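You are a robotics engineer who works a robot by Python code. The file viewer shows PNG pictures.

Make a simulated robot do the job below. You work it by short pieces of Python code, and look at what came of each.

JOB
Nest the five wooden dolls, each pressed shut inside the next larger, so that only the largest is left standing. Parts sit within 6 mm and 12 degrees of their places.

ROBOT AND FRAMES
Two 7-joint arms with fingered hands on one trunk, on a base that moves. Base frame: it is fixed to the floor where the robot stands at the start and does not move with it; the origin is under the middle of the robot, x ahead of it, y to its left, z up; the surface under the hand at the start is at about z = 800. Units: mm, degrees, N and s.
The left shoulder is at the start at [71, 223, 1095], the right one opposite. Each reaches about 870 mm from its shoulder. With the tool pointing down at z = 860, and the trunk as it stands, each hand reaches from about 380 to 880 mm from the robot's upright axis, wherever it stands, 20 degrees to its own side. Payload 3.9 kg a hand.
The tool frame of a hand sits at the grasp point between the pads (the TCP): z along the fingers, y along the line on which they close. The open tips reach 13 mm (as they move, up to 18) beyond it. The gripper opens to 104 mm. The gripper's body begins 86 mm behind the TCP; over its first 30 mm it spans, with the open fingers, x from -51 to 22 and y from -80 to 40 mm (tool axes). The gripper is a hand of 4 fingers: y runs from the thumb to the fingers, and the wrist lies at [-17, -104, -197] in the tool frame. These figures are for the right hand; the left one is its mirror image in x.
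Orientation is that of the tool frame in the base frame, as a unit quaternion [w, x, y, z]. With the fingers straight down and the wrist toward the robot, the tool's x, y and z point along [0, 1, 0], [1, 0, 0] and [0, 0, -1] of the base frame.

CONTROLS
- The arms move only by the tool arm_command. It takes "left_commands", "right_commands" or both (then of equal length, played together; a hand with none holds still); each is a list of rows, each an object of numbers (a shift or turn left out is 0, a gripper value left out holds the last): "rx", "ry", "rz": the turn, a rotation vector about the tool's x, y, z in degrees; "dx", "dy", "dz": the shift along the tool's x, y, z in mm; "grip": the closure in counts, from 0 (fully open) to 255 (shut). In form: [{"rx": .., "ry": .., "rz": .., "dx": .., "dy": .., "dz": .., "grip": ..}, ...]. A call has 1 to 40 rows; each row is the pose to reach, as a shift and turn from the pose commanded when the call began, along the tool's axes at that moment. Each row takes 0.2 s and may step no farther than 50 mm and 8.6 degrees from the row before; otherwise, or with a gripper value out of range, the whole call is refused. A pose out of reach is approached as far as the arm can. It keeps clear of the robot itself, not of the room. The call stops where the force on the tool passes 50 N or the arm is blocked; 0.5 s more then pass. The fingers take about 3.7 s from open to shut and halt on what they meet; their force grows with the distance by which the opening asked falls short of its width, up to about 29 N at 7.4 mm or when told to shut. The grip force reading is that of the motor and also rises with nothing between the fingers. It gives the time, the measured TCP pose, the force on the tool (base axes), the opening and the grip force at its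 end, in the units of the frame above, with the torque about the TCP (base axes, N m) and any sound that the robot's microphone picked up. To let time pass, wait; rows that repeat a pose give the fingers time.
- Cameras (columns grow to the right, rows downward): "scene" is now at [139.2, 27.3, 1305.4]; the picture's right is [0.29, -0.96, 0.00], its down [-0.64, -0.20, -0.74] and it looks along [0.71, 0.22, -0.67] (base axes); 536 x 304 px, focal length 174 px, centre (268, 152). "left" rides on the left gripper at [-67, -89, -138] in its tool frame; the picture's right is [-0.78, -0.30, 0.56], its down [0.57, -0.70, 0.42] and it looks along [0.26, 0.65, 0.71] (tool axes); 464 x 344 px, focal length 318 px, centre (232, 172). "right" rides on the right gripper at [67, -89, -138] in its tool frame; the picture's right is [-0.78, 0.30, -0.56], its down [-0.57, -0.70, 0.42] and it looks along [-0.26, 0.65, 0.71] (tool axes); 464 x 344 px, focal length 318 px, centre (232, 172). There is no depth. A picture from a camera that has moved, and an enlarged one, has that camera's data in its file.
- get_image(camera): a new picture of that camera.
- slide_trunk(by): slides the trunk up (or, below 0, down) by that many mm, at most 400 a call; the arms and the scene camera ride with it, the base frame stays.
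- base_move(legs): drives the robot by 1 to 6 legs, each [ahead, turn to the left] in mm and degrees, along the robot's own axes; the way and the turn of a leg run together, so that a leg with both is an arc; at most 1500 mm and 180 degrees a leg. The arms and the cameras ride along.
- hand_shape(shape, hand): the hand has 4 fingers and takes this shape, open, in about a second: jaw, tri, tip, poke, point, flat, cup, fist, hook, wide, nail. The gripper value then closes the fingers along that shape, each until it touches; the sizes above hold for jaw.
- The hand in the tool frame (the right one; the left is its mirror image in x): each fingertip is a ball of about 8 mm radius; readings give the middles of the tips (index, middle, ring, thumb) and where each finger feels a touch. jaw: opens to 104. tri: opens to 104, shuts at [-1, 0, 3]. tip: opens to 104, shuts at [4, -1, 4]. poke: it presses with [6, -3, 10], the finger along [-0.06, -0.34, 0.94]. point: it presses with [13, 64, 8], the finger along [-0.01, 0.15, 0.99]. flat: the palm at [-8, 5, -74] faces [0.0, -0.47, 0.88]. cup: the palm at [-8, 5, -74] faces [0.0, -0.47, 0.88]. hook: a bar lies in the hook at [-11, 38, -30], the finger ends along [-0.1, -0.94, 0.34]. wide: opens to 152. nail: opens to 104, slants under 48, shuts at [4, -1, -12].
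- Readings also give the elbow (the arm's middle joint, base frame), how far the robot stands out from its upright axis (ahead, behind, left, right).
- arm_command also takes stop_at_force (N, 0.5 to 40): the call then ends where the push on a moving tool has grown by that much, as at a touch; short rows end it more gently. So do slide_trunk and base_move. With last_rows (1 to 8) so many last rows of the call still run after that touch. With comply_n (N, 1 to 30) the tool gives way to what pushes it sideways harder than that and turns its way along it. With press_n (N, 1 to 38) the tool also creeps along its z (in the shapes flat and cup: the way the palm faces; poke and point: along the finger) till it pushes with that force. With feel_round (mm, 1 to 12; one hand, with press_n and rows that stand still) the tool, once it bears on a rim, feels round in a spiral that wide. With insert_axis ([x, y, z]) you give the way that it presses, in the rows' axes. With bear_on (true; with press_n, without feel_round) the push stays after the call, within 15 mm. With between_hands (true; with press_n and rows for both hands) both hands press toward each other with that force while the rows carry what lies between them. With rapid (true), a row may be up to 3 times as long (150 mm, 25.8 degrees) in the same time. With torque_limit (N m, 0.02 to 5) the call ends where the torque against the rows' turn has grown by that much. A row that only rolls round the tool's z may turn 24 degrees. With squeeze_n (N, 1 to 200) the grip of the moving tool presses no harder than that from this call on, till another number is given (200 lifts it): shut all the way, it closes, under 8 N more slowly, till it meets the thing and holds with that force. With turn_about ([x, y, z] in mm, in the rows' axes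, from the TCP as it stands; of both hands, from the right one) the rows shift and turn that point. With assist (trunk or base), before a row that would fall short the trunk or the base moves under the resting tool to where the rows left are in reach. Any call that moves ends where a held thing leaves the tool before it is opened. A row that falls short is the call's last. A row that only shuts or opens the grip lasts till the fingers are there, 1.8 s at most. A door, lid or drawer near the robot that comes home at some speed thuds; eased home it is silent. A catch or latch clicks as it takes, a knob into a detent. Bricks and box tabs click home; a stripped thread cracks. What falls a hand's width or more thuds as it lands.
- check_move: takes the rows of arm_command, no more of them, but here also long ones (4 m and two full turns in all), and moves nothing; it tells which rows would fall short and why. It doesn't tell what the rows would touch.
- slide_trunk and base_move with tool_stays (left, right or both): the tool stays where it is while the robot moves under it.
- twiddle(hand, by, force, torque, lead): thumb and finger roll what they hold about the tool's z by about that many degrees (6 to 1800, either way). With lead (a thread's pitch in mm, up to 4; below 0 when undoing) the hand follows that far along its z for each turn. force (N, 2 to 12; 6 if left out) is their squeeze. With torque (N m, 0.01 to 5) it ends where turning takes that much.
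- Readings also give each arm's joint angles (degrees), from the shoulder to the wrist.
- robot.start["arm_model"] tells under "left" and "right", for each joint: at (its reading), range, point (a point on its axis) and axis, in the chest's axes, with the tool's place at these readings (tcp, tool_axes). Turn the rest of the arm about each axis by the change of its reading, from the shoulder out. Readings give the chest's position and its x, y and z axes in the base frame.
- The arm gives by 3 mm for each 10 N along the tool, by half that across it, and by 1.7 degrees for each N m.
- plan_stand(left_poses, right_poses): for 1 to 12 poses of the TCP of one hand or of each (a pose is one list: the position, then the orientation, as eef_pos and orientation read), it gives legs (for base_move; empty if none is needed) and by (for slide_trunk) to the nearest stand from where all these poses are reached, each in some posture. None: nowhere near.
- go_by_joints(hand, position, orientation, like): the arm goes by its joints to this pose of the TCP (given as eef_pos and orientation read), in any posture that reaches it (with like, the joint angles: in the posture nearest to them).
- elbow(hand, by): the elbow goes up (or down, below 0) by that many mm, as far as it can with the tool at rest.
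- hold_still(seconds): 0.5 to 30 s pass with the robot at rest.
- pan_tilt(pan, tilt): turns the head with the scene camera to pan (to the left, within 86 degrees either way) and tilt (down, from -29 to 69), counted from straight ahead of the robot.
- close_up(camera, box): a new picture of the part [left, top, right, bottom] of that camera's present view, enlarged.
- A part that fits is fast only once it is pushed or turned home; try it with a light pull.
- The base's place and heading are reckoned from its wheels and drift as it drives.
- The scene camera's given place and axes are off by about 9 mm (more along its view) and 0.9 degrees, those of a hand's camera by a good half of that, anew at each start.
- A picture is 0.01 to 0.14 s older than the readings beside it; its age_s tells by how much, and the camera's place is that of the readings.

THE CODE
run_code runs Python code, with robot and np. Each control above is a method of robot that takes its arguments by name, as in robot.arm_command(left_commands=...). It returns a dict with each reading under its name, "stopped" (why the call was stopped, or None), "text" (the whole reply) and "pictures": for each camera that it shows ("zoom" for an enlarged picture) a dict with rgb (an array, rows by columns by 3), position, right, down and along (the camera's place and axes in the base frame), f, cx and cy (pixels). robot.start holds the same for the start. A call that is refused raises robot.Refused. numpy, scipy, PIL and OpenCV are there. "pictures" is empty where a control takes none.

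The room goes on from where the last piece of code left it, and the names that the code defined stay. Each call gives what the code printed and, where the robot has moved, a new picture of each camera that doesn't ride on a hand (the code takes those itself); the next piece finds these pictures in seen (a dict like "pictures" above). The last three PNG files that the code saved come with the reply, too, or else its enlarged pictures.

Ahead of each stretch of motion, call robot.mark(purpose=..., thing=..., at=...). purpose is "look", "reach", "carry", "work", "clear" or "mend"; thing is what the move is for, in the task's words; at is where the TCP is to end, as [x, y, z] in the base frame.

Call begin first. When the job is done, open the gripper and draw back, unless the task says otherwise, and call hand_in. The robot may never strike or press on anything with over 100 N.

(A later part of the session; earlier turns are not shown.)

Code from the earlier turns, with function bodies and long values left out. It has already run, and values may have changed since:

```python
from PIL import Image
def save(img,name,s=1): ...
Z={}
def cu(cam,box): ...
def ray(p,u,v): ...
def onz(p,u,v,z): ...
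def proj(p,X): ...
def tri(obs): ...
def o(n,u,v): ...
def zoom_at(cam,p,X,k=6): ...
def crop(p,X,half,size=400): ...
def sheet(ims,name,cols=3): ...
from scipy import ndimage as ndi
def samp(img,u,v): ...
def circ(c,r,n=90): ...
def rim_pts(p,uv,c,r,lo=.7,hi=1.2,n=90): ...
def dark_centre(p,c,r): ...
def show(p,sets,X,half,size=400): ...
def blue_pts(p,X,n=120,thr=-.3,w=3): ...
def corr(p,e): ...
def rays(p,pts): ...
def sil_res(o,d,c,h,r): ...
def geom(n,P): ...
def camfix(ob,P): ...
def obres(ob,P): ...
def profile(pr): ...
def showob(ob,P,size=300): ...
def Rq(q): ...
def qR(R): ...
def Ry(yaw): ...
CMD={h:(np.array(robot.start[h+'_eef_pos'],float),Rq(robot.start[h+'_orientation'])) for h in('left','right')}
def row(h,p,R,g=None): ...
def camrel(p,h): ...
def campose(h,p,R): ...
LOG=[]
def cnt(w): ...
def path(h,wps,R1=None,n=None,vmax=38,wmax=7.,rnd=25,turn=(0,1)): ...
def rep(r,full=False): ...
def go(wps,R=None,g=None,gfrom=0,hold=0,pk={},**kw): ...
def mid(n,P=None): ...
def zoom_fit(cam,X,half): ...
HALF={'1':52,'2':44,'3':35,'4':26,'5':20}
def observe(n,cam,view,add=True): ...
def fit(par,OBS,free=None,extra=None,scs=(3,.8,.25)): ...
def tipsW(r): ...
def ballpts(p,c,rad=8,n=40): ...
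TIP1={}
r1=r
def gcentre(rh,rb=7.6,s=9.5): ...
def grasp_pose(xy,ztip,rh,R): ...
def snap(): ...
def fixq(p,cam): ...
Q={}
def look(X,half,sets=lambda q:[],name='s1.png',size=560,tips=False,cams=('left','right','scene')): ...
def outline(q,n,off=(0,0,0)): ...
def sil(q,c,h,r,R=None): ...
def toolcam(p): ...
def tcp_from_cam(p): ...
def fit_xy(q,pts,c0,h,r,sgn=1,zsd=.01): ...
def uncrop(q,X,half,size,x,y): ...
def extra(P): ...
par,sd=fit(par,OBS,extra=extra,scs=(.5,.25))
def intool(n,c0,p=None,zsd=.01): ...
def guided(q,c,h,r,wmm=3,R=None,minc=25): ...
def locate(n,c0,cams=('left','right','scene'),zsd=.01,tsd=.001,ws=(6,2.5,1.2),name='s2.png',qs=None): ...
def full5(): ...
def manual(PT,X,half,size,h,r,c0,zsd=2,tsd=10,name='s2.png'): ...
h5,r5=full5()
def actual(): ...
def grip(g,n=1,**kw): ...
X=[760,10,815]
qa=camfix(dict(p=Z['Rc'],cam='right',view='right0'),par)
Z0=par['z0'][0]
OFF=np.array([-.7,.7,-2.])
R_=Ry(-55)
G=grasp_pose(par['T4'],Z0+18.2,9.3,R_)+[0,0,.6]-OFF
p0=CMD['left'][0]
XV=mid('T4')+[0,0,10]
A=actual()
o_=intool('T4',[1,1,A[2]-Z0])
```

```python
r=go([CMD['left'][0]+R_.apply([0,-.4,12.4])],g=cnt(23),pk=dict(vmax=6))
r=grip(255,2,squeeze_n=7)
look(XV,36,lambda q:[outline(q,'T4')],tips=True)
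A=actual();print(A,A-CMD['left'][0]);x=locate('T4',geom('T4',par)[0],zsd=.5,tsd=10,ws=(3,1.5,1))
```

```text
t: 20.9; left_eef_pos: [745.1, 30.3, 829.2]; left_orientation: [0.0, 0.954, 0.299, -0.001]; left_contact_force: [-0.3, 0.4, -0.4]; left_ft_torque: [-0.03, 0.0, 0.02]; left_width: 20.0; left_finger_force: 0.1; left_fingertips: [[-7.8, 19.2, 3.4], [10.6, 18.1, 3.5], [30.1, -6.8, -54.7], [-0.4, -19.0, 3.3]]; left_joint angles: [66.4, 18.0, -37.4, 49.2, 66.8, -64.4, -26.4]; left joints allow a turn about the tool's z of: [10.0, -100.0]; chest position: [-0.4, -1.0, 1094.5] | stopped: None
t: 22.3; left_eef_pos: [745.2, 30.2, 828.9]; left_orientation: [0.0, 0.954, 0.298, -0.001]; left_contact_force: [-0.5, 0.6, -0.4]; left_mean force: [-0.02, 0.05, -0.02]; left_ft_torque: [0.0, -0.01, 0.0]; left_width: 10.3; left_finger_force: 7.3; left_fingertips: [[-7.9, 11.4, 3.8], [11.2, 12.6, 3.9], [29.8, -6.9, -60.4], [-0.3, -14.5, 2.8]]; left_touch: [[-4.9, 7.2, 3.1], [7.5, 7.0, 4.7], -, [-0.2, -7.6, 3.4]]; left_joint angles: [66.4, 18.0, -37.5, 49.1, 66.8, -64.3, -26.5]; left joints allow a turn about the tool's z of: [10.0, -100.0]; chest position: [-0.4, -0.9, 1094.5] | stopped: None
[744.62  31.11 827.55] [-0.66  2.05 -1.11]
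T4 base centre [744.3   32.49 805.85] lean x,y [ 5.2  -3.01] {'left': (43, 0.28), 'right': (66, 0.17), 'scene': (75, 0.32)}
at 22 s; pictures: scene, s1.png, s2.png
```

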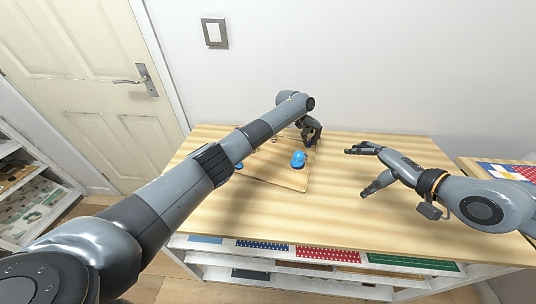

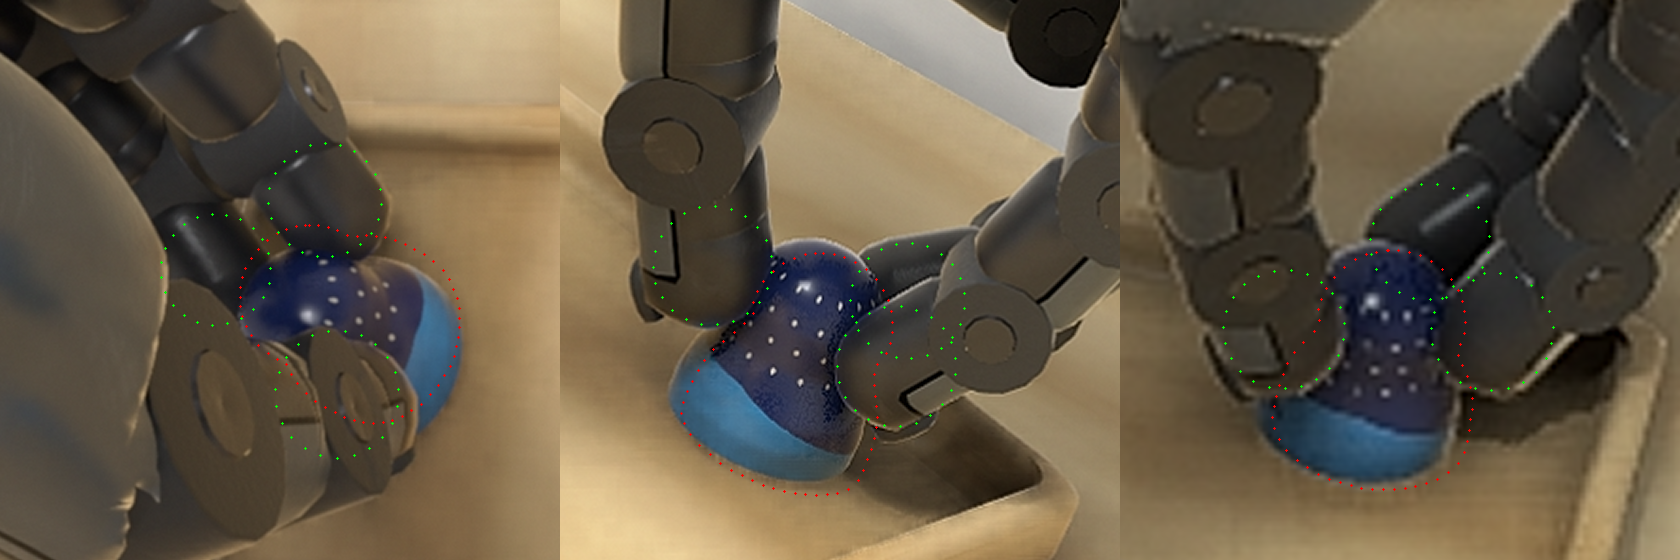

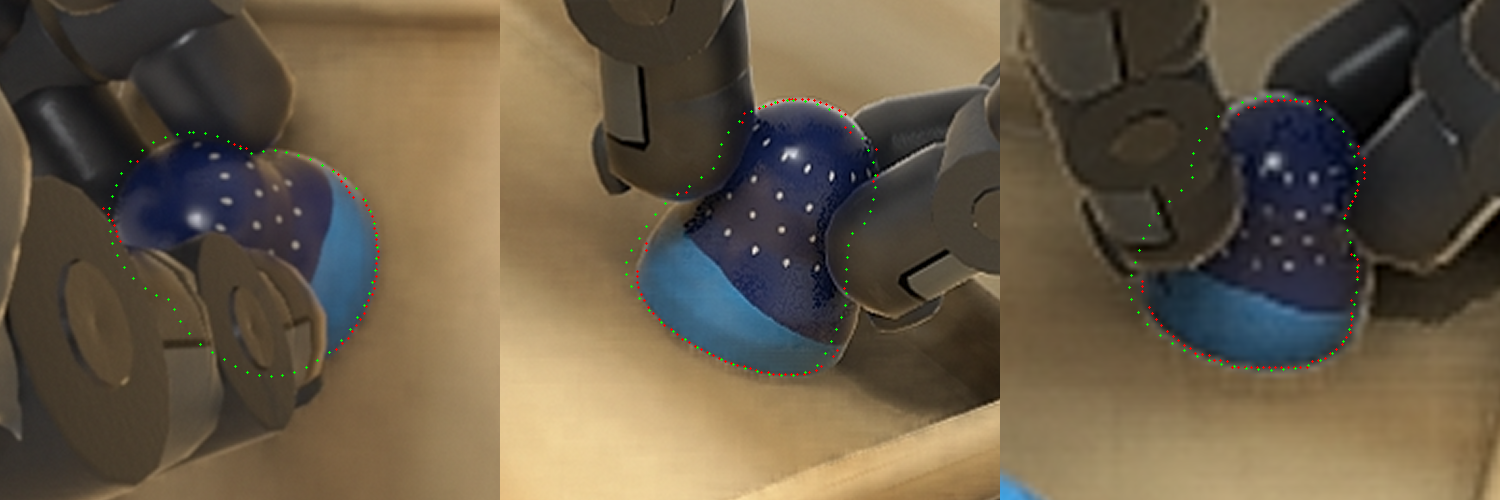

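```python
def guided(q,c,h,r,wmm=3,R=None,blue=True):
    im=ndi.gaussian_filter(q['rgb'].astype(float),(.8,.8,0));lr=np.log((im[...,2]+5)/(im[...,0]+5));H,W=lr.shape
    S=sil(q,c,h,r,R);S=np.vstack([S,(S+np.roll(S,-1,0))/2]).reshape(2,-1,2).transpose(1,0,2).reshape(-1,2)
    t=np.roll(S,-2,0)-np.roll(S,2,0);nn=np.stack([-t[:,1],t[:,0]],1);nn/=np.linalg.norm(nn,axis=1)[:,None]+1e-9
    if ((S-S.mean(0))*nn).sum()<0: nn=-nn
    k=q['f']/((c-q['position'])@q['along']);s=np.linspace(-wmm*k,wmm*k,121);out=[];dd=max(3,.11*r.max()*k);do=max(2.5,.4*k)
    for a,n_ in zip(S,nn):
        u=a[0]+s*n_[0];v=a[1]+s*n_[1]
        if u.min()<1 or v.min()<1 or u.max()>W-1 or v.max()>H-1: continue
        g=np.sqrt(sum((samp(im[...,j],u-n_[0],v-n_[1])-samp(im[...,j],u+n_[0],v+n_[1]))**2 for j in range(3)))
        i_=samp(lr,u-dd*n_[0],v-dd*n_[1]);o_=samp(lr,u+do*n_[0],v+do*n_[1])
        ok=(i_>-.15)&(o_<-.05)&(i_-o_>.3) if blue else g>0
        if ok.any():
            i=np.where(ok,g,-1e9).argmax()
            if 0<i<120 and g[i]>=g[i-1] and g[i]>=g[i+1] and g[i]>12: out.append([u[i],v[i]])
    return np.array(out).reshape(-1,2)
x=locate('T4',geom('T4',par)[0]+[0,2,0],zsd=.5,tsd=10,ws=(2,1.5,1))
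base_t=R_.inv().apply(x[:3]-A);print(base_t)
Rn=Ry(-100);tgt=np.array([par['B4'][0],par['B4'][1],838])-Rn.apply([1,0,22])-OFF
robot.mark(purpose='carry',thing='top of the second smallest doll',at=(tgt+OFF-[0,0,14]).tolist())
p0=CMD['left'][0]
r=go([[p0[0],p0[1],869],[tgt[0],tgt[1],869],tgt],Rn,pk=dict(vmax=22,turn=(.35,.9),rnd=18))
XV=mid('B4')+[0,0,24]
look(XV,36,lambda q:[outline(q,'B4'),outline(q,'T1')])
A=actual();print(A,A-CMD['left'][0]);x=locate('T4',[par['B4'][0],par['B4'][1],838],zsd=1.5,tsd=10,ws=(3,1.5,1))
```

```text
T4 base centre [745.09  31.   805.2 ] lean x,y [4.9  3.52] {'left': (40, 0.52), 'right': (76, 0.13), 'scene': (57, 0.53)}
[ 0.33  0.36 22.35]
t: 25.5; left_eef_pos: [661.0, 35.9, 860.8]; left_orientation: [0.001, 0.996, -0.087, -0.002]; left_contact_force: [-0.4, -0.4, 0.1]; left_ft_torque: [-0.03, -0.01, 0.0]; left_width: 10.3; left_finger_force: 7.3; left_fingertips: [[-7.9, 11.4, 3.8], [11.2, 12.6, 3.9], [30.2, -4.9, -64.7], [-0.3, -14.5, 2.8]]; left_touch: [[-4.7, 6.5, 4.1], [8.0, 7.3, 4.6], -, [0.2, -8.3, 2.9]]; left_joint angles: [66.6, 21.2, -32.4, 55.2, 84.5, -90.1, -64.2]; left joints allow a turn about the tool's z of: [10.0, -140.0]; chest position: [-0.3, -1.0, 1094.5] | stopped: None
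[661.06  36.36 859.9 ] [-0.92  2.1  -2.1 ]
T4 base centre [661.66  36.06 837.67] lean x,y [0.47 0.35] {'left': (23, 0.13), 'right': (62, 0.09), 'scene': (30, 0.48)}
at 26 s; pictures: scene, s1.png, s2.png
```

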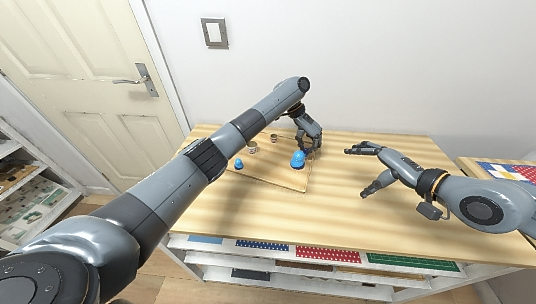

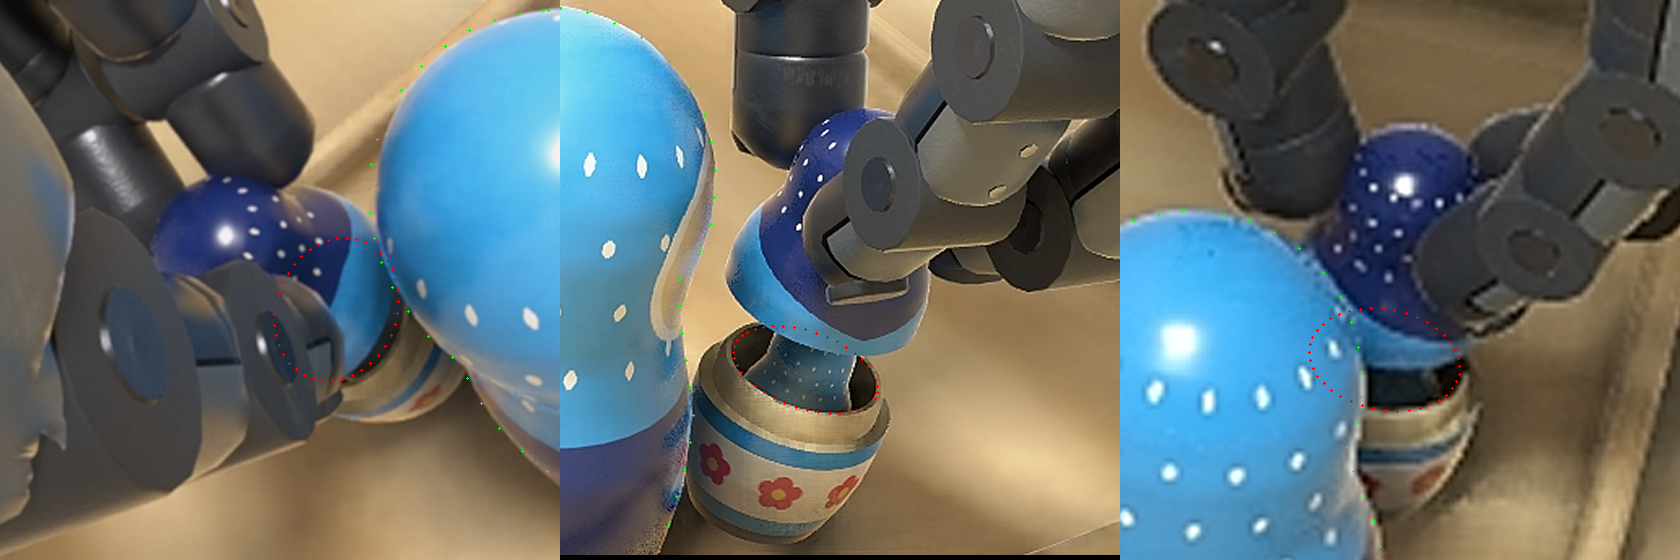

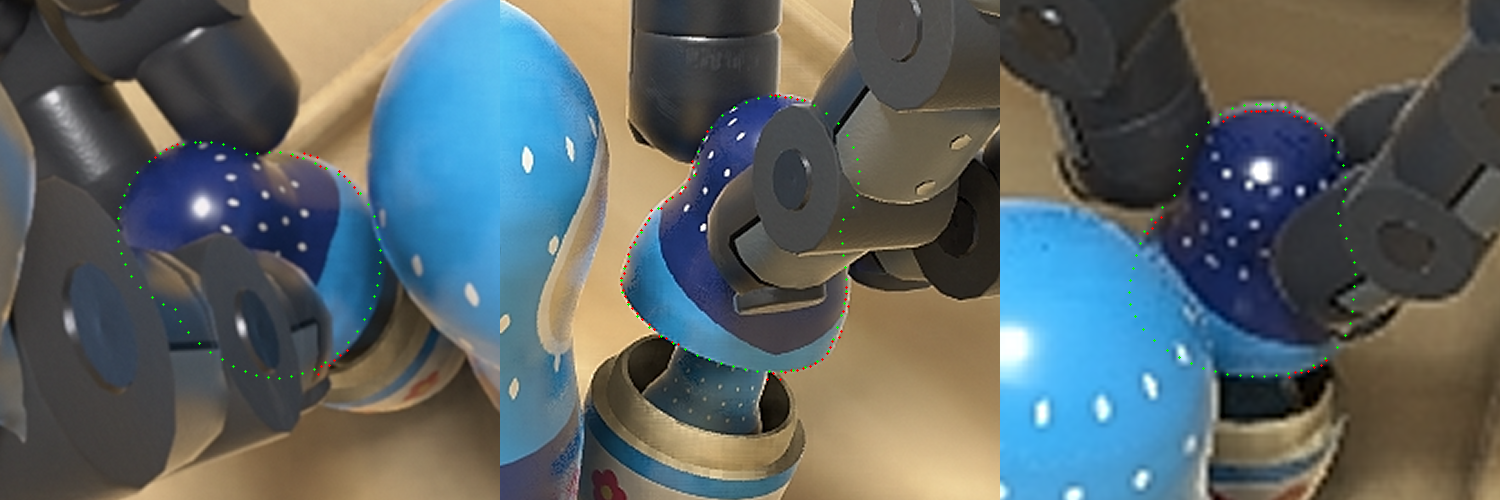

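```python
r=go([CMD['left'][0]+[.6,-1.3,-8.7]],pk=dict(vmax=5))
XV=mid('B4')+[0,0,14]
look(XV,28,lambda q:[outline(q,'B4'),outline(q,'T1')])
A=actual();print(A,A-CMD['left'][0]);x=locate('T4',[par['B4'][0],par['B4'][1],829],zsd=1.,tsd=3,ws=(2,1.5,1))
```

```text
t: 26.5; left_eef_pos: [663.0, 33.2, 851.9]; left_orientation: [0.001, 0.996, -0.087, -0.002]; left_contact_force: [-0.3, -0.1, -0.4]; left_ft_torque: [-0.02, 0.0, 0.01]; left_width: 10.3; left_finger_force: 6.9; left_fingertips: [[-7.9, 11.4, 3.8], [11.2, 12.6, 3.9], [30.2, -4.9, -64.7], [-0.3, -14.5, 2.8]]; left_touch: [[-5.6, 6.7, 4.1], [8.6, 7.1, 5.1], -, [-0.4, -7.5, 3.4]]; left_joint angles: [66.5, 20.4, -32.8, 53.8, 84.2, -89.3, -65.1]; left joints allow a turn about the tool's z of: [10.0, -130.0]; chest position: [-0.4, -0.9, 1094.5] | stopped: None
[662.86  34.06 851.35] [ 0.28  1.1  -1.95]
T4 base centre [662.62  33.77 828.65] lean x,y [ 1.12 -0.21] {'left': (32, 0.3), 'right': (72, 0.06), 'scene': (41, 0.37)}
at 27 s; pictures: scene, s1.png, s2.png
```

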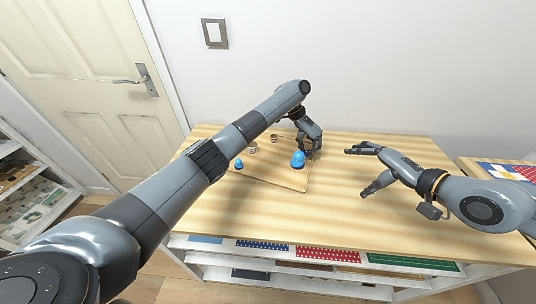

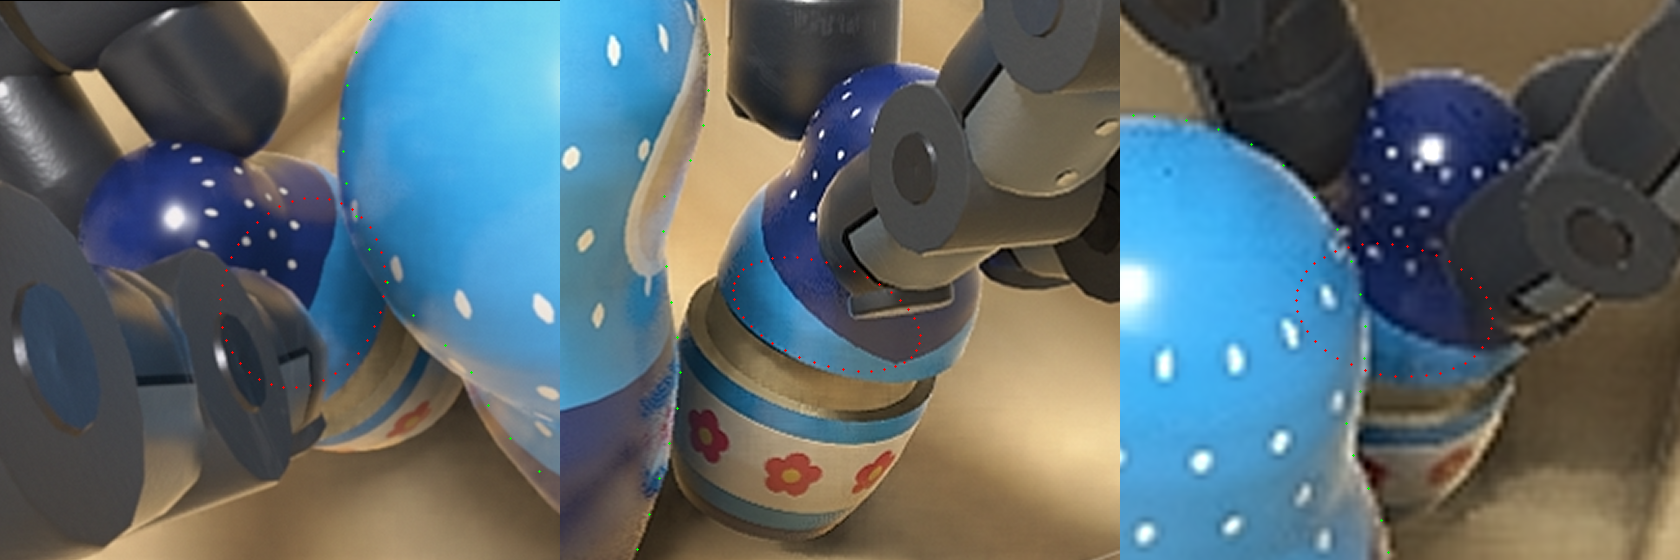

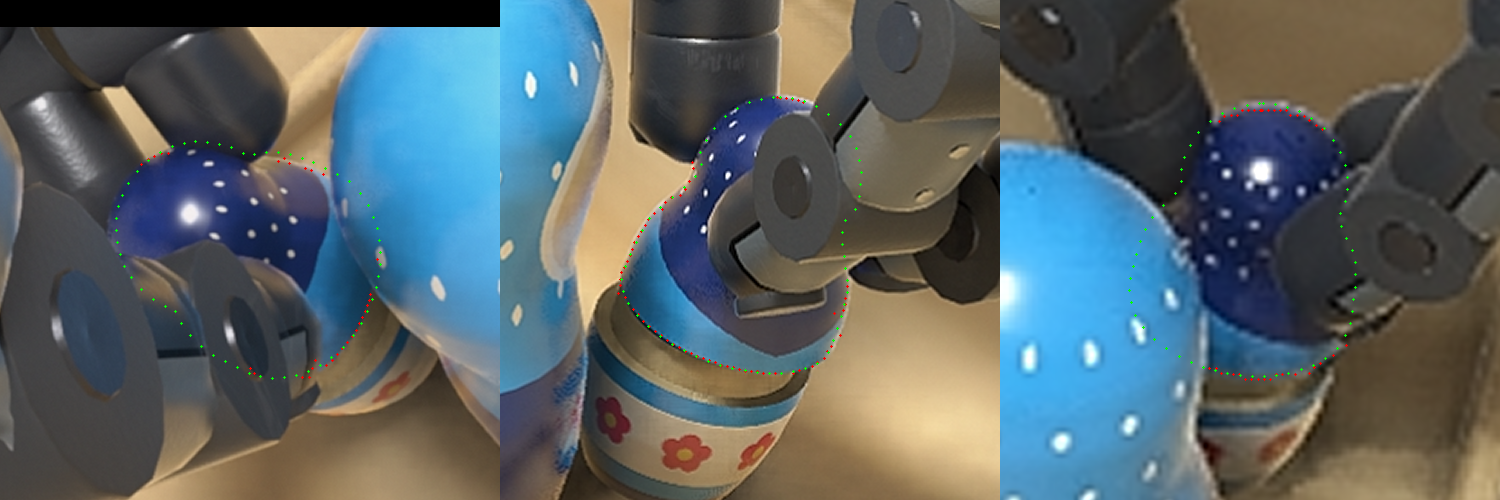

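```python
robot.mark(purpose='work',thing='second smallest doll, pressed shut',at=[662,35,845])
p0=CMD['left'][0]
r=go([p0+[-.2,.5,-.8],p0+[-.2,.5,-6.5]],stop_at_force=4,squeeze_n=14,pk=dict(vmax=1.2,rnd=.3))
look(XV,28,lambda q:[outline(q,'B4'),outline(q,'T1')])
A=actual();print(A,A-CMD['left'][0]);x=locate('T4',[par['B4'][0],par['B4'][1],A[2]-22.4],zsd=1.,tsd=3,ws=(2,1.5,1))
```

```text
t: 28.3; left_eef_pos: [662.2, 35.0, 847.5]; left_orientation: [0.001, 0.996, -0.087, -0.002]; left_contact_force: [-0.8, -0.4, 1.9]; left_ft_torque: [0.0, -0.01, 0.0]; left_width: 8.2; left_finger_force: 14.0; left_fingertips: [[-7.9, 11.4, 3.8], [11.2, 12.6, 3.9], [30.2, -4.9, -64.7], [-0.5, -12.8, 3.2]]; left_touch: [[-4.4, 8.4, 4.6], [8.3, 8.3, 5.9], -, [0.5, -8.6, 3.3]]; left_joint angles: [66.4, 20.1, -32.9, 53.1, 84.0, -89.0, -65.7]; left joints allow a turn about the tool's z of: [10.0, -130.0]; chest position: [-0.7, -0.8, 1094.5] | stopped: None
[662.36  34.66 846.85] [-0.02  1.2   0.05]
T4 base centre [662.89  34.09 824.14] lean x,y [ 0.12 -2.63] {'left': (22, 0.06), 'right': (62, 0.06), 'scene': (21, 0.47)}
at 28 s; pictures: scene, s1.png, s2.png
```

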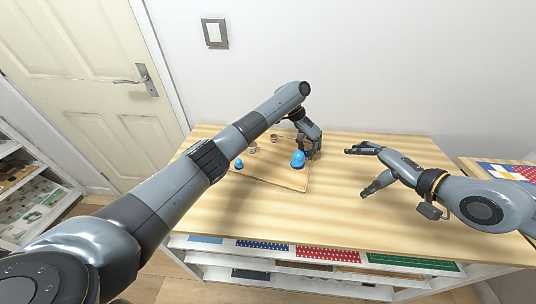

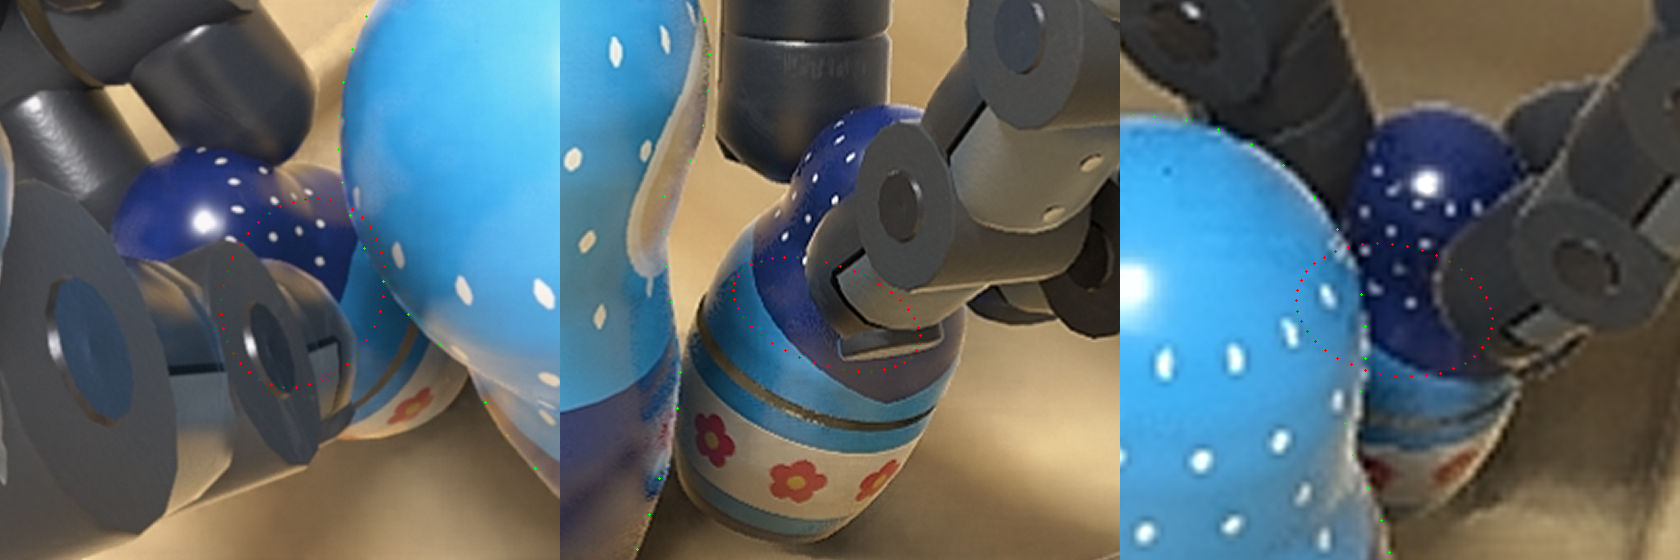

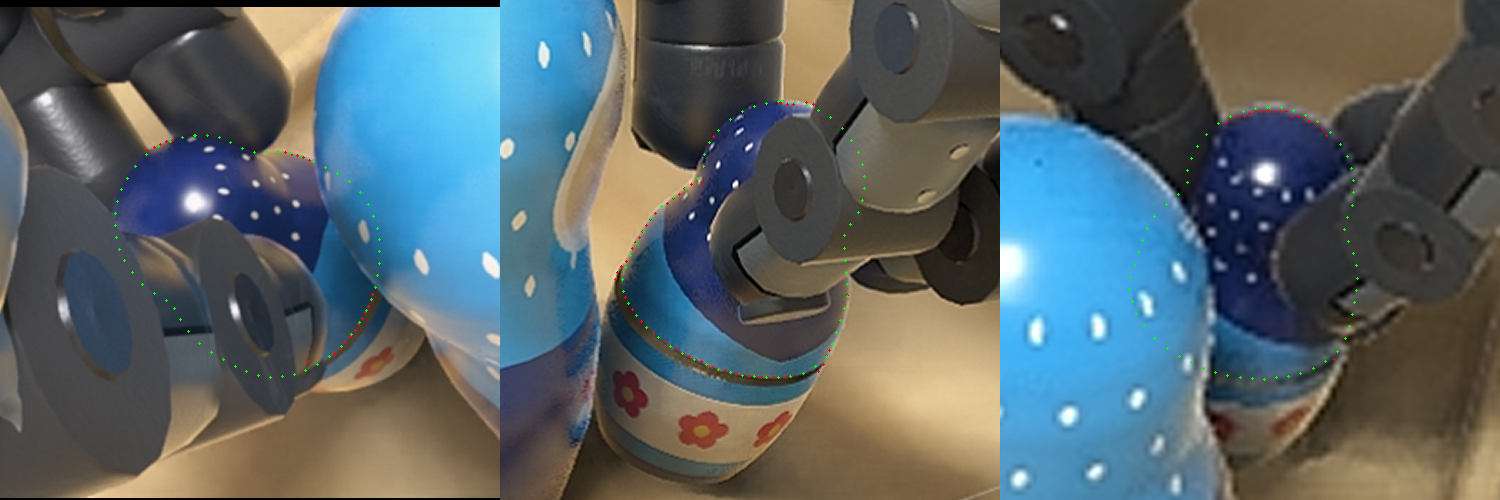

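```python
def press(f,n=6,**kw):
    a=np.array(LOG[-1]['left_eef_pos']);f0=LOG[-1]['left_contact_force'][2]
    r=robot.arm_command(left_commands=[dict(dz=0.)]*n,press_n=f,**kw);rep(r)
    b=np.array(r['left_eef_pos']);p=CMD['left'][0].copy();p[2]=b[2]-OFF[2]-.3*max(0,r['left_contact_force'][2]);CMD['left']=(p,CMD['left'][1]);return r
r=press(14,7)
look(XV,28,lambda q:[outline(q,'T1')])
A=actual();print(A,A-CMD['left'][0]);x=locate('T4',[par['B4'][0],par['B4'][1],823],zsd=1.,tsd=3,ws=(2,1.5,1))
```

```text
t: 29.9; left_eef_pos: [662.1, 33.7, 844.6]; left_orientation: [0.002, 0.996, -0.087, 0.001]; left_contact_force: [-0.4, 1.4, 13.5]; left_mean force: [0.18, 0.4, 10.7]; left_ft_torque: [-0.05, -0.01, 0.02]; left_width: 8.2; left_finger_force: 14.4; left_fingertips: [[-7.9, 11.4, 3.8], [11.2, 12.6, 3.9], [30.2, -4.9, -64.7], [-0.4, -14.8, 2.8]]; left_touch: [[-4.4, 6.5, 3.8], [7.2, 8.2, 9.1], -, [-0.3, -9.2, 3.2]]; left_joint angles: [66.1, 20.0, -32.9, 53.0, 83.8, -88.5, -66.1]; left joints allow a turn about the tool's z of: [10.0, -130.0]; chest position: [-1.3, -0.9, 1095.2]; heard: snap | stopped: None
[661.41  34.41 843.  ] [-0.97  0.95  0.45]
T4 base centre [662.82  33.5  821.99] lean x,y [ 2.08 -0.13] {'left': (10, 0.19), 'right': (41, 0.14), 'scene': (27, 0.27)}
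at 30 s; pictures: scene, s1.png, s2.png
```

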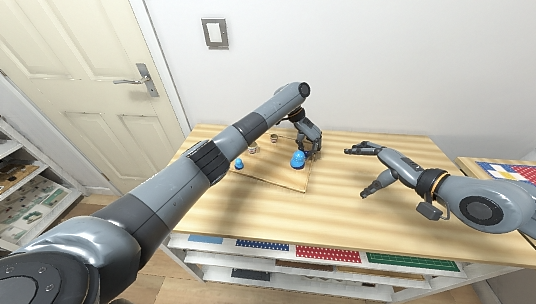

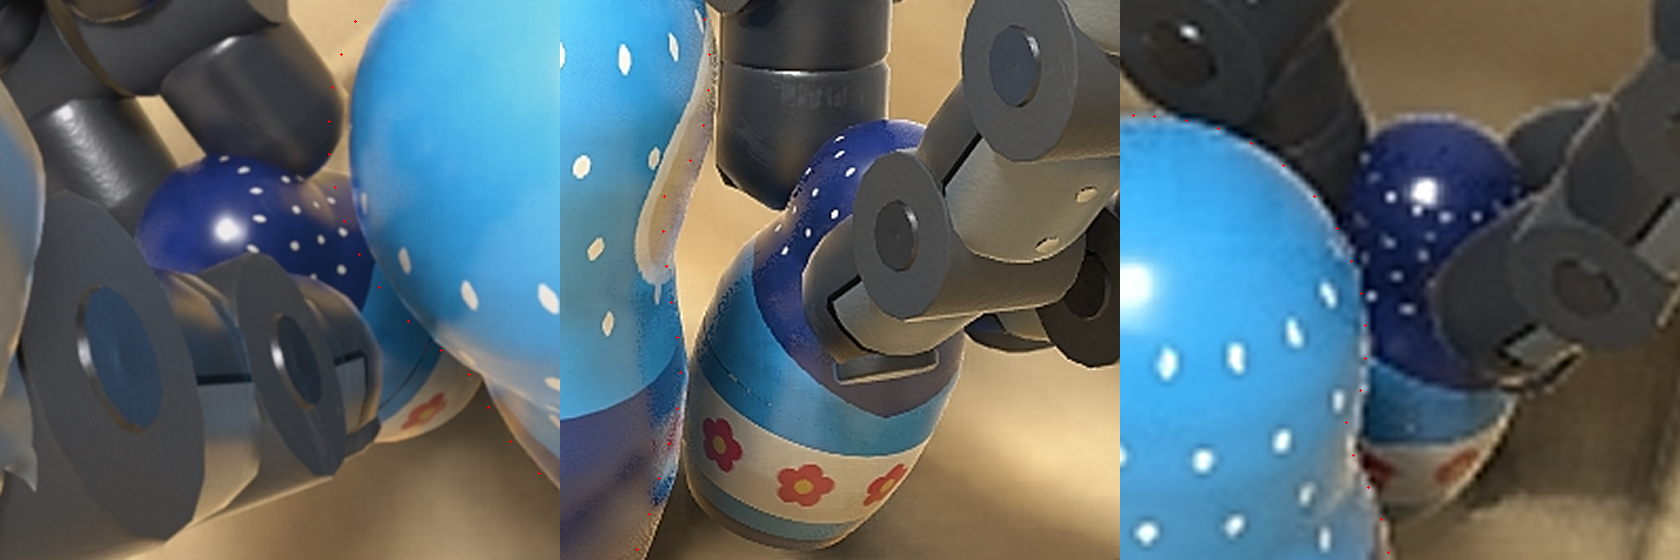

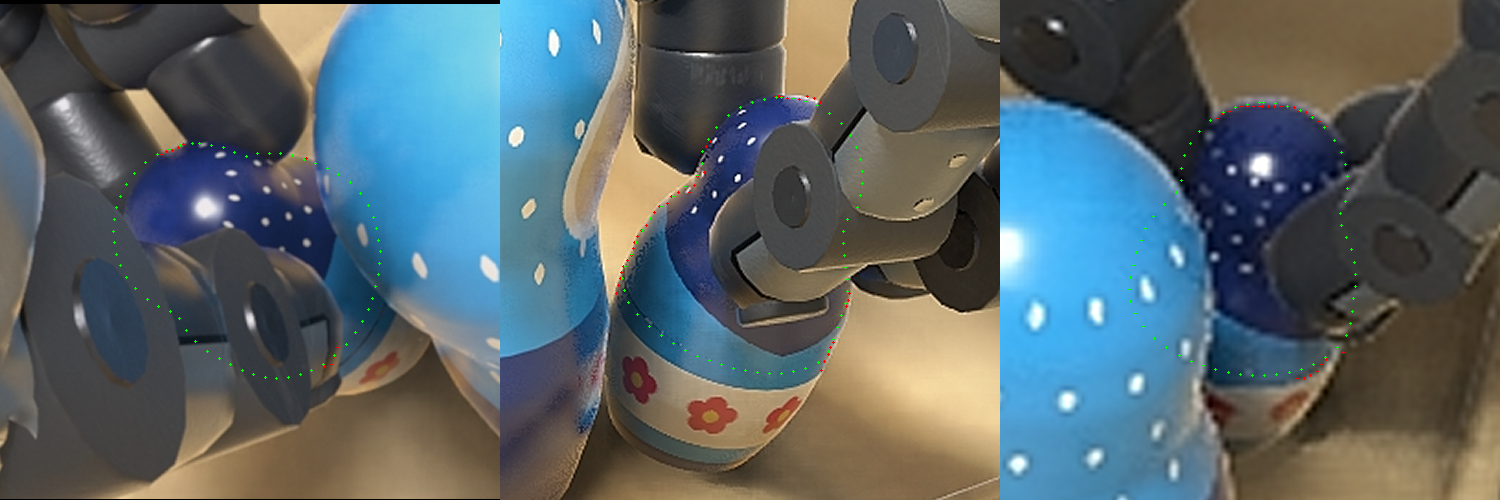

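```python
CH1=np.array(r1['chest position'])
def fixq(p,cam):
    if cam=='right':
        p=dict(p);p.update({k:TIP1['right'][k] for k in('right','down','along')})
        p['position']=TIP1['right']['position']+(np.array(LOG[-1]['chest position'])-CH1)*[1,1,0]
        return camfix(dict(p=p,cam=cam,view='right1'),par)
    return corr(p,par[cam])
def overview(names,name='s3.png'):
    from PIL import ImageDraw
    ims=[]
    for cam,box in(('right',[0,50,250,235]),('scene',[200,112,330,186])):
        q=fixq(cu(cam,box),cam);im=Image.fromarray(q['rgb']).resize((int(q['rgb'].shape[1]*1.6),int(q['rgb'].shape[0]*1.6)),Image.LANCZOS);D=ImageDraw.Draw(im)
        for n in names:
            for a,b in outline(q,n)[::2]*1.6: D.ellipse([a-.8,b-.8,a+.8,b+.8],fill='red')
        ims.append(im)
    S=Image.new('RGB',(sum(i.width for i in ims),max(i.height for i in ims)));S.paste(ims[0],(0,0));S.paste(ims[1],(ims[0].width,0));S.save(name)
def rimxy(n,cam):
    q=fixq(zoom_fit(cam,mid(n),HALF[n[1]]),cam);c,h,r=geom(n,par);cc=c+[0,0,h[0]]
    uv,k=dark_centre(q,cc,r[0]);return fit_xy(q,rim_pts(q,uv,cc,r[0]*k,.85,1.12),c,h,r)
c,e=rimxy('B3','right');print(c,e,par['B3'])
assert np.linalg.norm(c[:2]-par['B3'][:2])<5 and e<.4
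Rn=Ry(-58);OFF=np.array([-.5,1.2,-2.])
tgt=np.array([par['B3'][0],par['B3'][1],840])-Rn.apply([.6,.2,38.5])-OFF
robot.mark(purpose='carry',thing='second smallest doll',at=(tgt+OFF-[0,0,29]).tolist())
p0=CMD['left'][0]
r=go([[p0[0]+1,p0[1],892],[tgt[0],tgt[1],892],tgt],Rn,squeeze_n=12,pk=dict(vmax=24,turn=(.3,.9),rnd=20))
XV=mid('B3')+[0,0,26]
look(XV,42,lambda q:[outline(q,'B3')])
A=actual();print(A,A-CMD['left'][0]);overview(['B1','B2','B3','T1','T2','T3'])
```

```text
[734.45 180.67 805.26] 0.06915809729521438 [736.39 184.24  30.95  14.95]
t: 33.0; left_eef_pos: [735.2, 183.3, 875.4]; left_orientation: [0.0, 0.962, 0.273, 0.001]; left_contact_force: [-0.7, 0.2, -0.4]; left_ft_torque: [0.01, 0.01, -0.02]; left_width: 8.1; left_finger_force: 12.0; left_fingertips: [[-7.9, 11.4, 3.8], [11.2, 12.6, 3.9], [30.2, -4.9, -64.7], [-0.4, -14.8, 2.8]]; left_touch: [[-4.0, 7.7, 3.1], [8.5, 7.7, 5.6], -, [0.2, -8.5, 3.0]]; left_joint angles: [61.2, 32.9, -26.3, 57.5, 73.2, -77.3, -38.5]; left joints allow a turn about the tool's z of: [10.0, -140.0]; chest position: [-0.9, -0.4, 1094.2] | stopped: None
[735.24 184.11 875.2 ] [-1.03  1.22 -5.3 ]
at 33 s; pictures: scene, s1.png, s3.png
```

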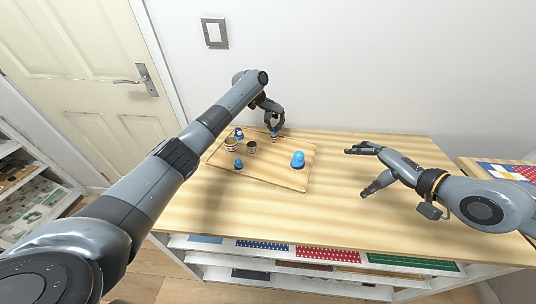

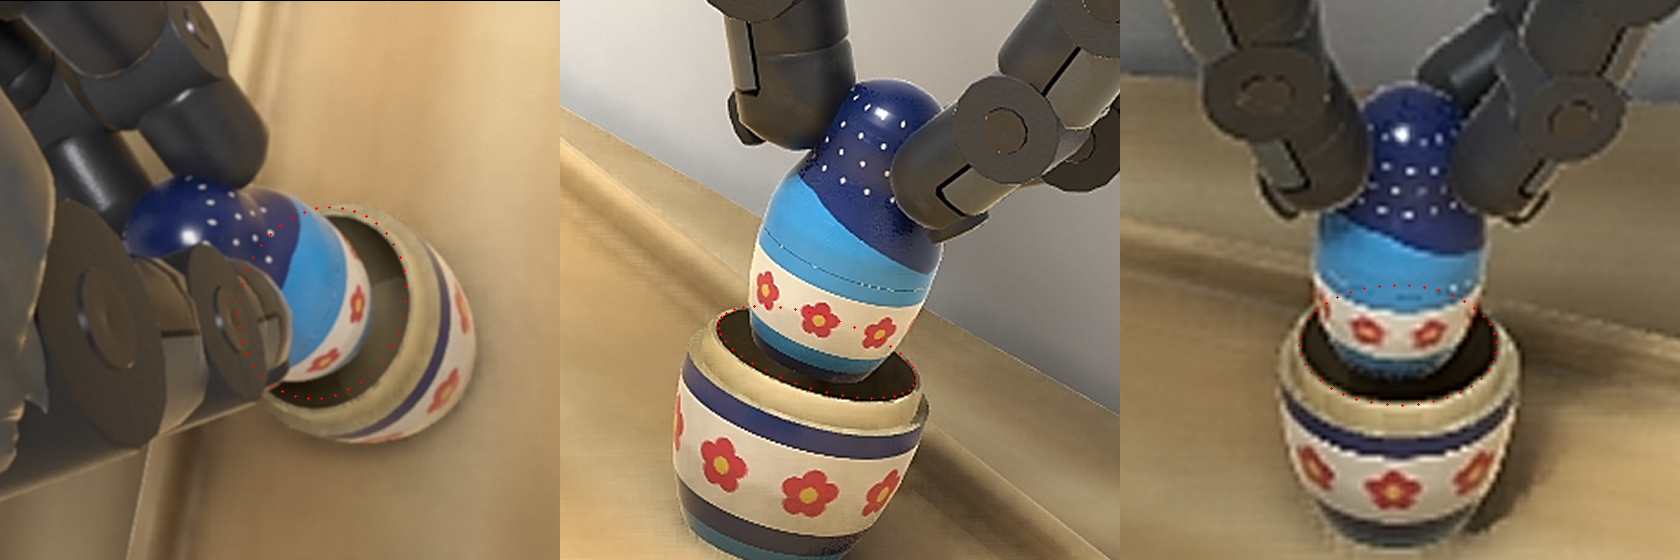

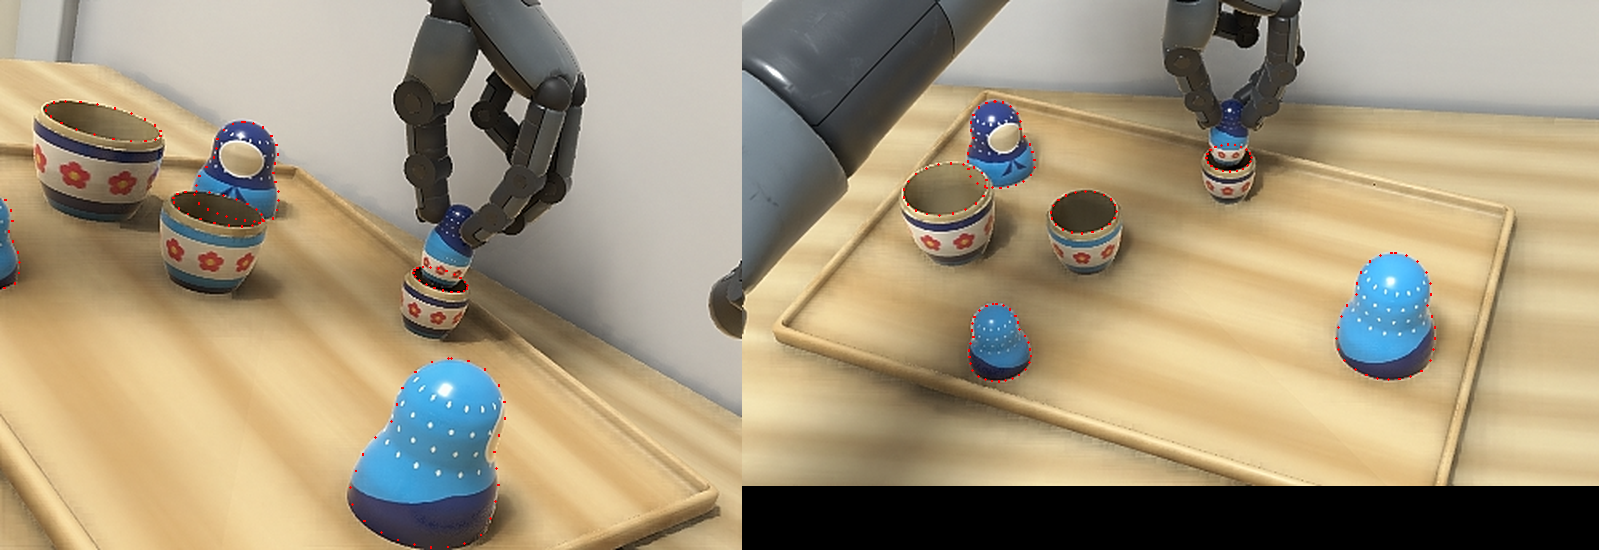

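```python
OFF=np.zeros(3)
def sync(): CMD['left']=(actual(),CMD['left'][1])
sync()
def press(f,n=6,**kw):
    r=robot.arm_command(left_commands=[dict(dz=0.)]*n,press_n=f,**kw);rep(r)
    b=np.array(r['left_eef_pos']);p=CMD['left'][0].copy();p[2]=b[2]-.5*max(0,r['left_contact_force'][2]);CMD['left']=(p,CMD['left'][1]);return r
_geom=geom
def geom(n,P):
    if n[0]!='F': return _geom(n,P)
    _,h,r=_geom('T'+n[1],P);c=_geom('B'+n[1],P)[0];hb=P['B'+n[1]][2]-4.4;t=np.linspace(0,1,18)[:-1]
    return c,np.r_[t*hb,h+hb],np.r_[(r[0]+.15)*(.68+.32*(1-(1-t)**2.0)),r]
x=locate('F4',[736,184,837],zsd=1.5,tsd=5,ws=(2.5,1.5,1))
for cam in('left','right','scene'): print(cam,rimxy('B3',cam))
```

```text
F4 base centre [736.4  185.27 834.97] lean x,y [ 2.2 -0.2] {'left': (33, 0.18), 'right': (50, 0.15), 'scene': (45, 0.53)}
left (array([735.86, 185.68, 805.26]), np.float64(0.1004766596334308))
right (array([735.69, 183.59, 805.26]), np.float64(0.08081054309890456))
scene (array([737.61, 184.41, 805.26]), np.float64(0.29443931380257254))
at 33 s; pictures: s2.png
```

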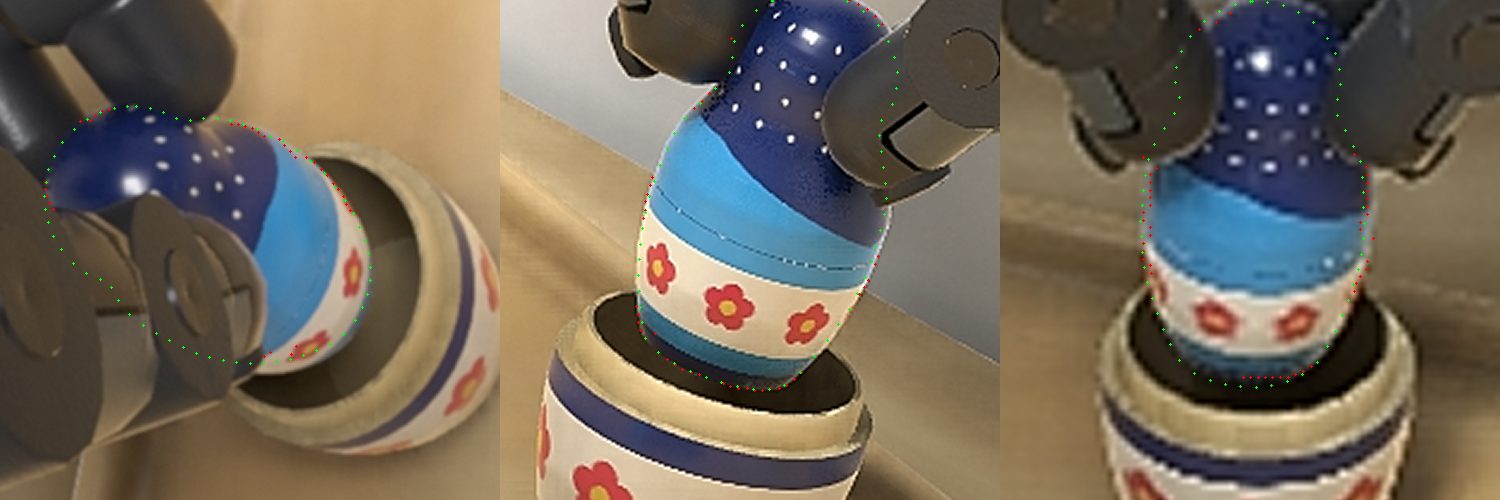

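```python
r=go([CMD['left'][0]+[.2,-.2,-24.8]],stop_at_force=2.5,pk=dict(vmax=5))
XV=mid('B3')+[0,0,12]
look(XV,36,lambda q:[outline(q,'B3')],tips=True)
A=actual();print(A,A-CMD['left'][0])
```

```text
t: 35.0; left_eef_pos: [736.5, 182.5, 850.5]; left_orientation: [0.0, 0.961, 0.277, 0.001]; left_contact_force: [0.6, 0.2, -0.3]; left_ft_torque: [0.0, 0.01, 0.01]; left_width: 8.1; left_finger_force: 11.8; left_fingertips: [[-7.9, 11.4, 3.8], [11.2, 12.6, 3.9], [30.2, -4.9, -64.7], [-0.4, -14.8, 2.8]]; left_touch: [[-5.1, 8.2, 4.5], [7.7, 7.7, 4.5], -, [0.8, -7.9, 3.2]]; left_joint angles: [60.0, 31.6, -26.8, 55.7, 72.5, -74.9, -39.9]; left joints allow a turn about the tool's z of: [10.0, -140.0]; chest position: [-0.7, -0.5, 1094.2] | stopped: None
[736.84 182.51 849.8 ] [ 1.4 -1.4 -0.6]
at 35 s; pictures: scene, s1.png
```

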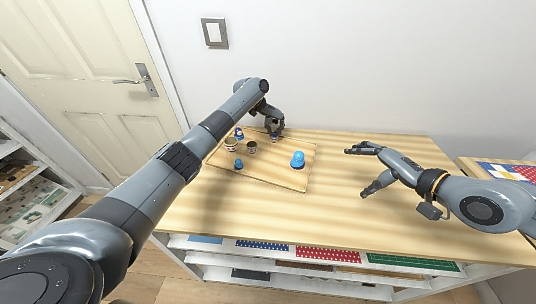

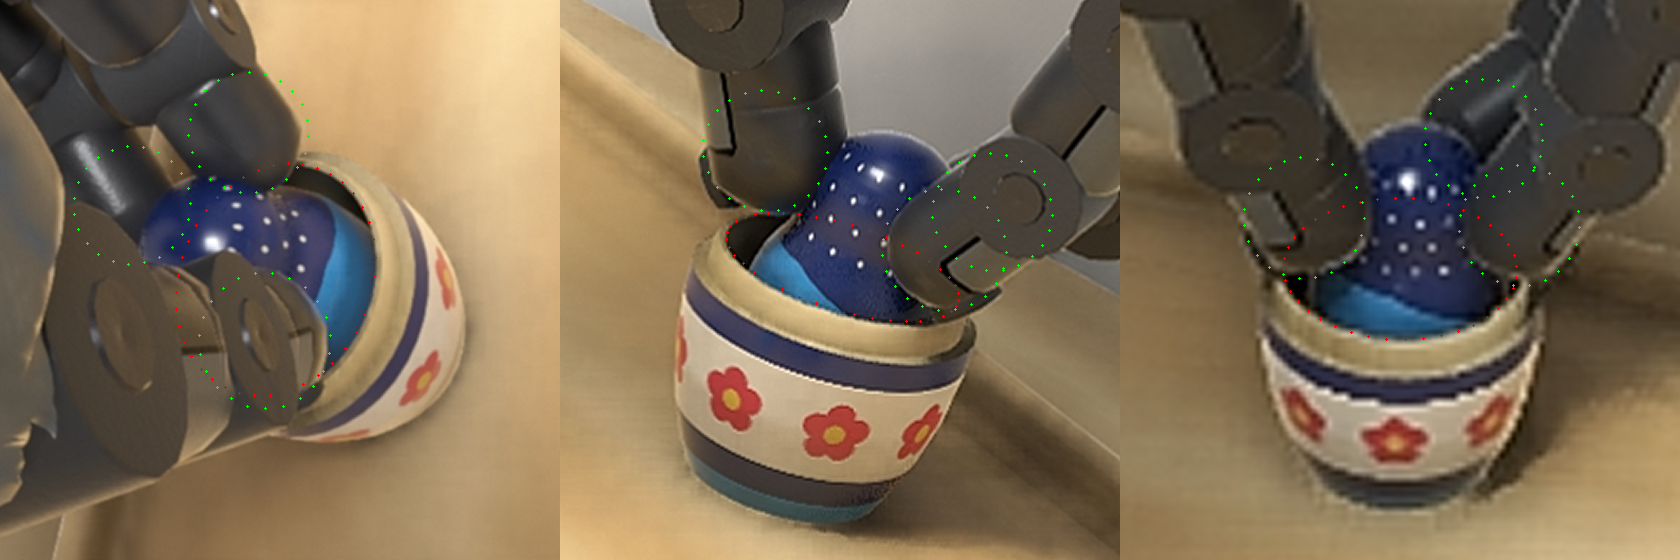

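```python
robot.mark(purpose='clear',thing='second smallest doll',at=(CMD['left'][0]+[0,0,30]).tolist())
r=grip(cnt(24))
look(XV,36,lambda q:[outline(q,'B3'),sil(q,geom('B3',par)[0]+[0,0,3],*geom('F4',par)[1:])],name='s3.png')
R_=Ry(-58);G=grasp_pose(par['T3'],Z0+25.6,13.2,R_)+[0,0,.6];print(G)
robot.mark(purpose='reach',thing='top of the middle doll',at=G.tolist())
p0=CMD['left'][0]
r=go([[p0[0],p0[1],892],[G[0],G[1],892],G+[0,0,14]],R_,g=cnt(38),gfrom=1,pk=dict(vmax=30,rnd=20))
XV=mid('T3')+[0,0,10]
look(XV,42,lambda q:[outline(q,'T3')],tips=True)
A=actual();print(A-CMD['left'][0]);o_=intool('T3',[1,1,A[2]-Z0]);print(o_[:3]);overview(['B1','B2','B3','T1','T2','T3'],'s2.png')
```

```text
t: 36.5; left_eef_pos: [736.4, 182.7, 850.6]; left_orientation: [0.0, 0.961, 0.277, 0.001]; left_contact_force: [-0.2, -0.6, 0.2]; left_mean force: [-0.16, 0.06, 0.04]; left_ft_torque: [-0.01, 0.04, 0.01]; left_width: 24.2; left_finger_force: 0.0; left_fingertips: [[-9.7, 20.2, 4.0], [11.2, 19.7, 3.9], [30.2, -7.3, -54.8], [-0.5, -21.2, 3.6]]; left_joint angles: [59.9, 31.6, -26.8, 55.7, 72.5, -74.9, -39.9]; left joints allow a turn about the tool's z of: [10.0, -140.0]; chest position: [-0.8, -0.4, 1094.2] | stopped: None
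[548.9  271.52 834.46]
t: 39.4; left_eef_pos: [550.0, 270.5, 846.9]; left_orientation: [0.0, 0.961, 0.277, 0.001]; left_contact_force: [0.6, -0.6, 0.6]; left_ft_torque: [0.02, -0.04, 0.01]; left_width: 36.6; left_finger_force: 0.0; left_fingertips: [[-8.8, 27.3, 4.0], [10.0, 27.2, 3.3], [30.4, -7.5, -53.6], [0.7, -28.2, 3.0]]; left_joint angles: [18.9, 55.2, -8.3, 110.4, 79.7, -78.6, -27.4]; left joints allow a turn about the tool's z of: [160.0, -110.0]; chest position: [-0.9, -0.3, 1094.3] | stopped: None
[ 0.74 -1.06 -2.51]
(array([-0.18, -0.21, 40.69]), 0.2, 96)
at 39 s; pictures: scene, s3.png, s1.png, s2.png
```

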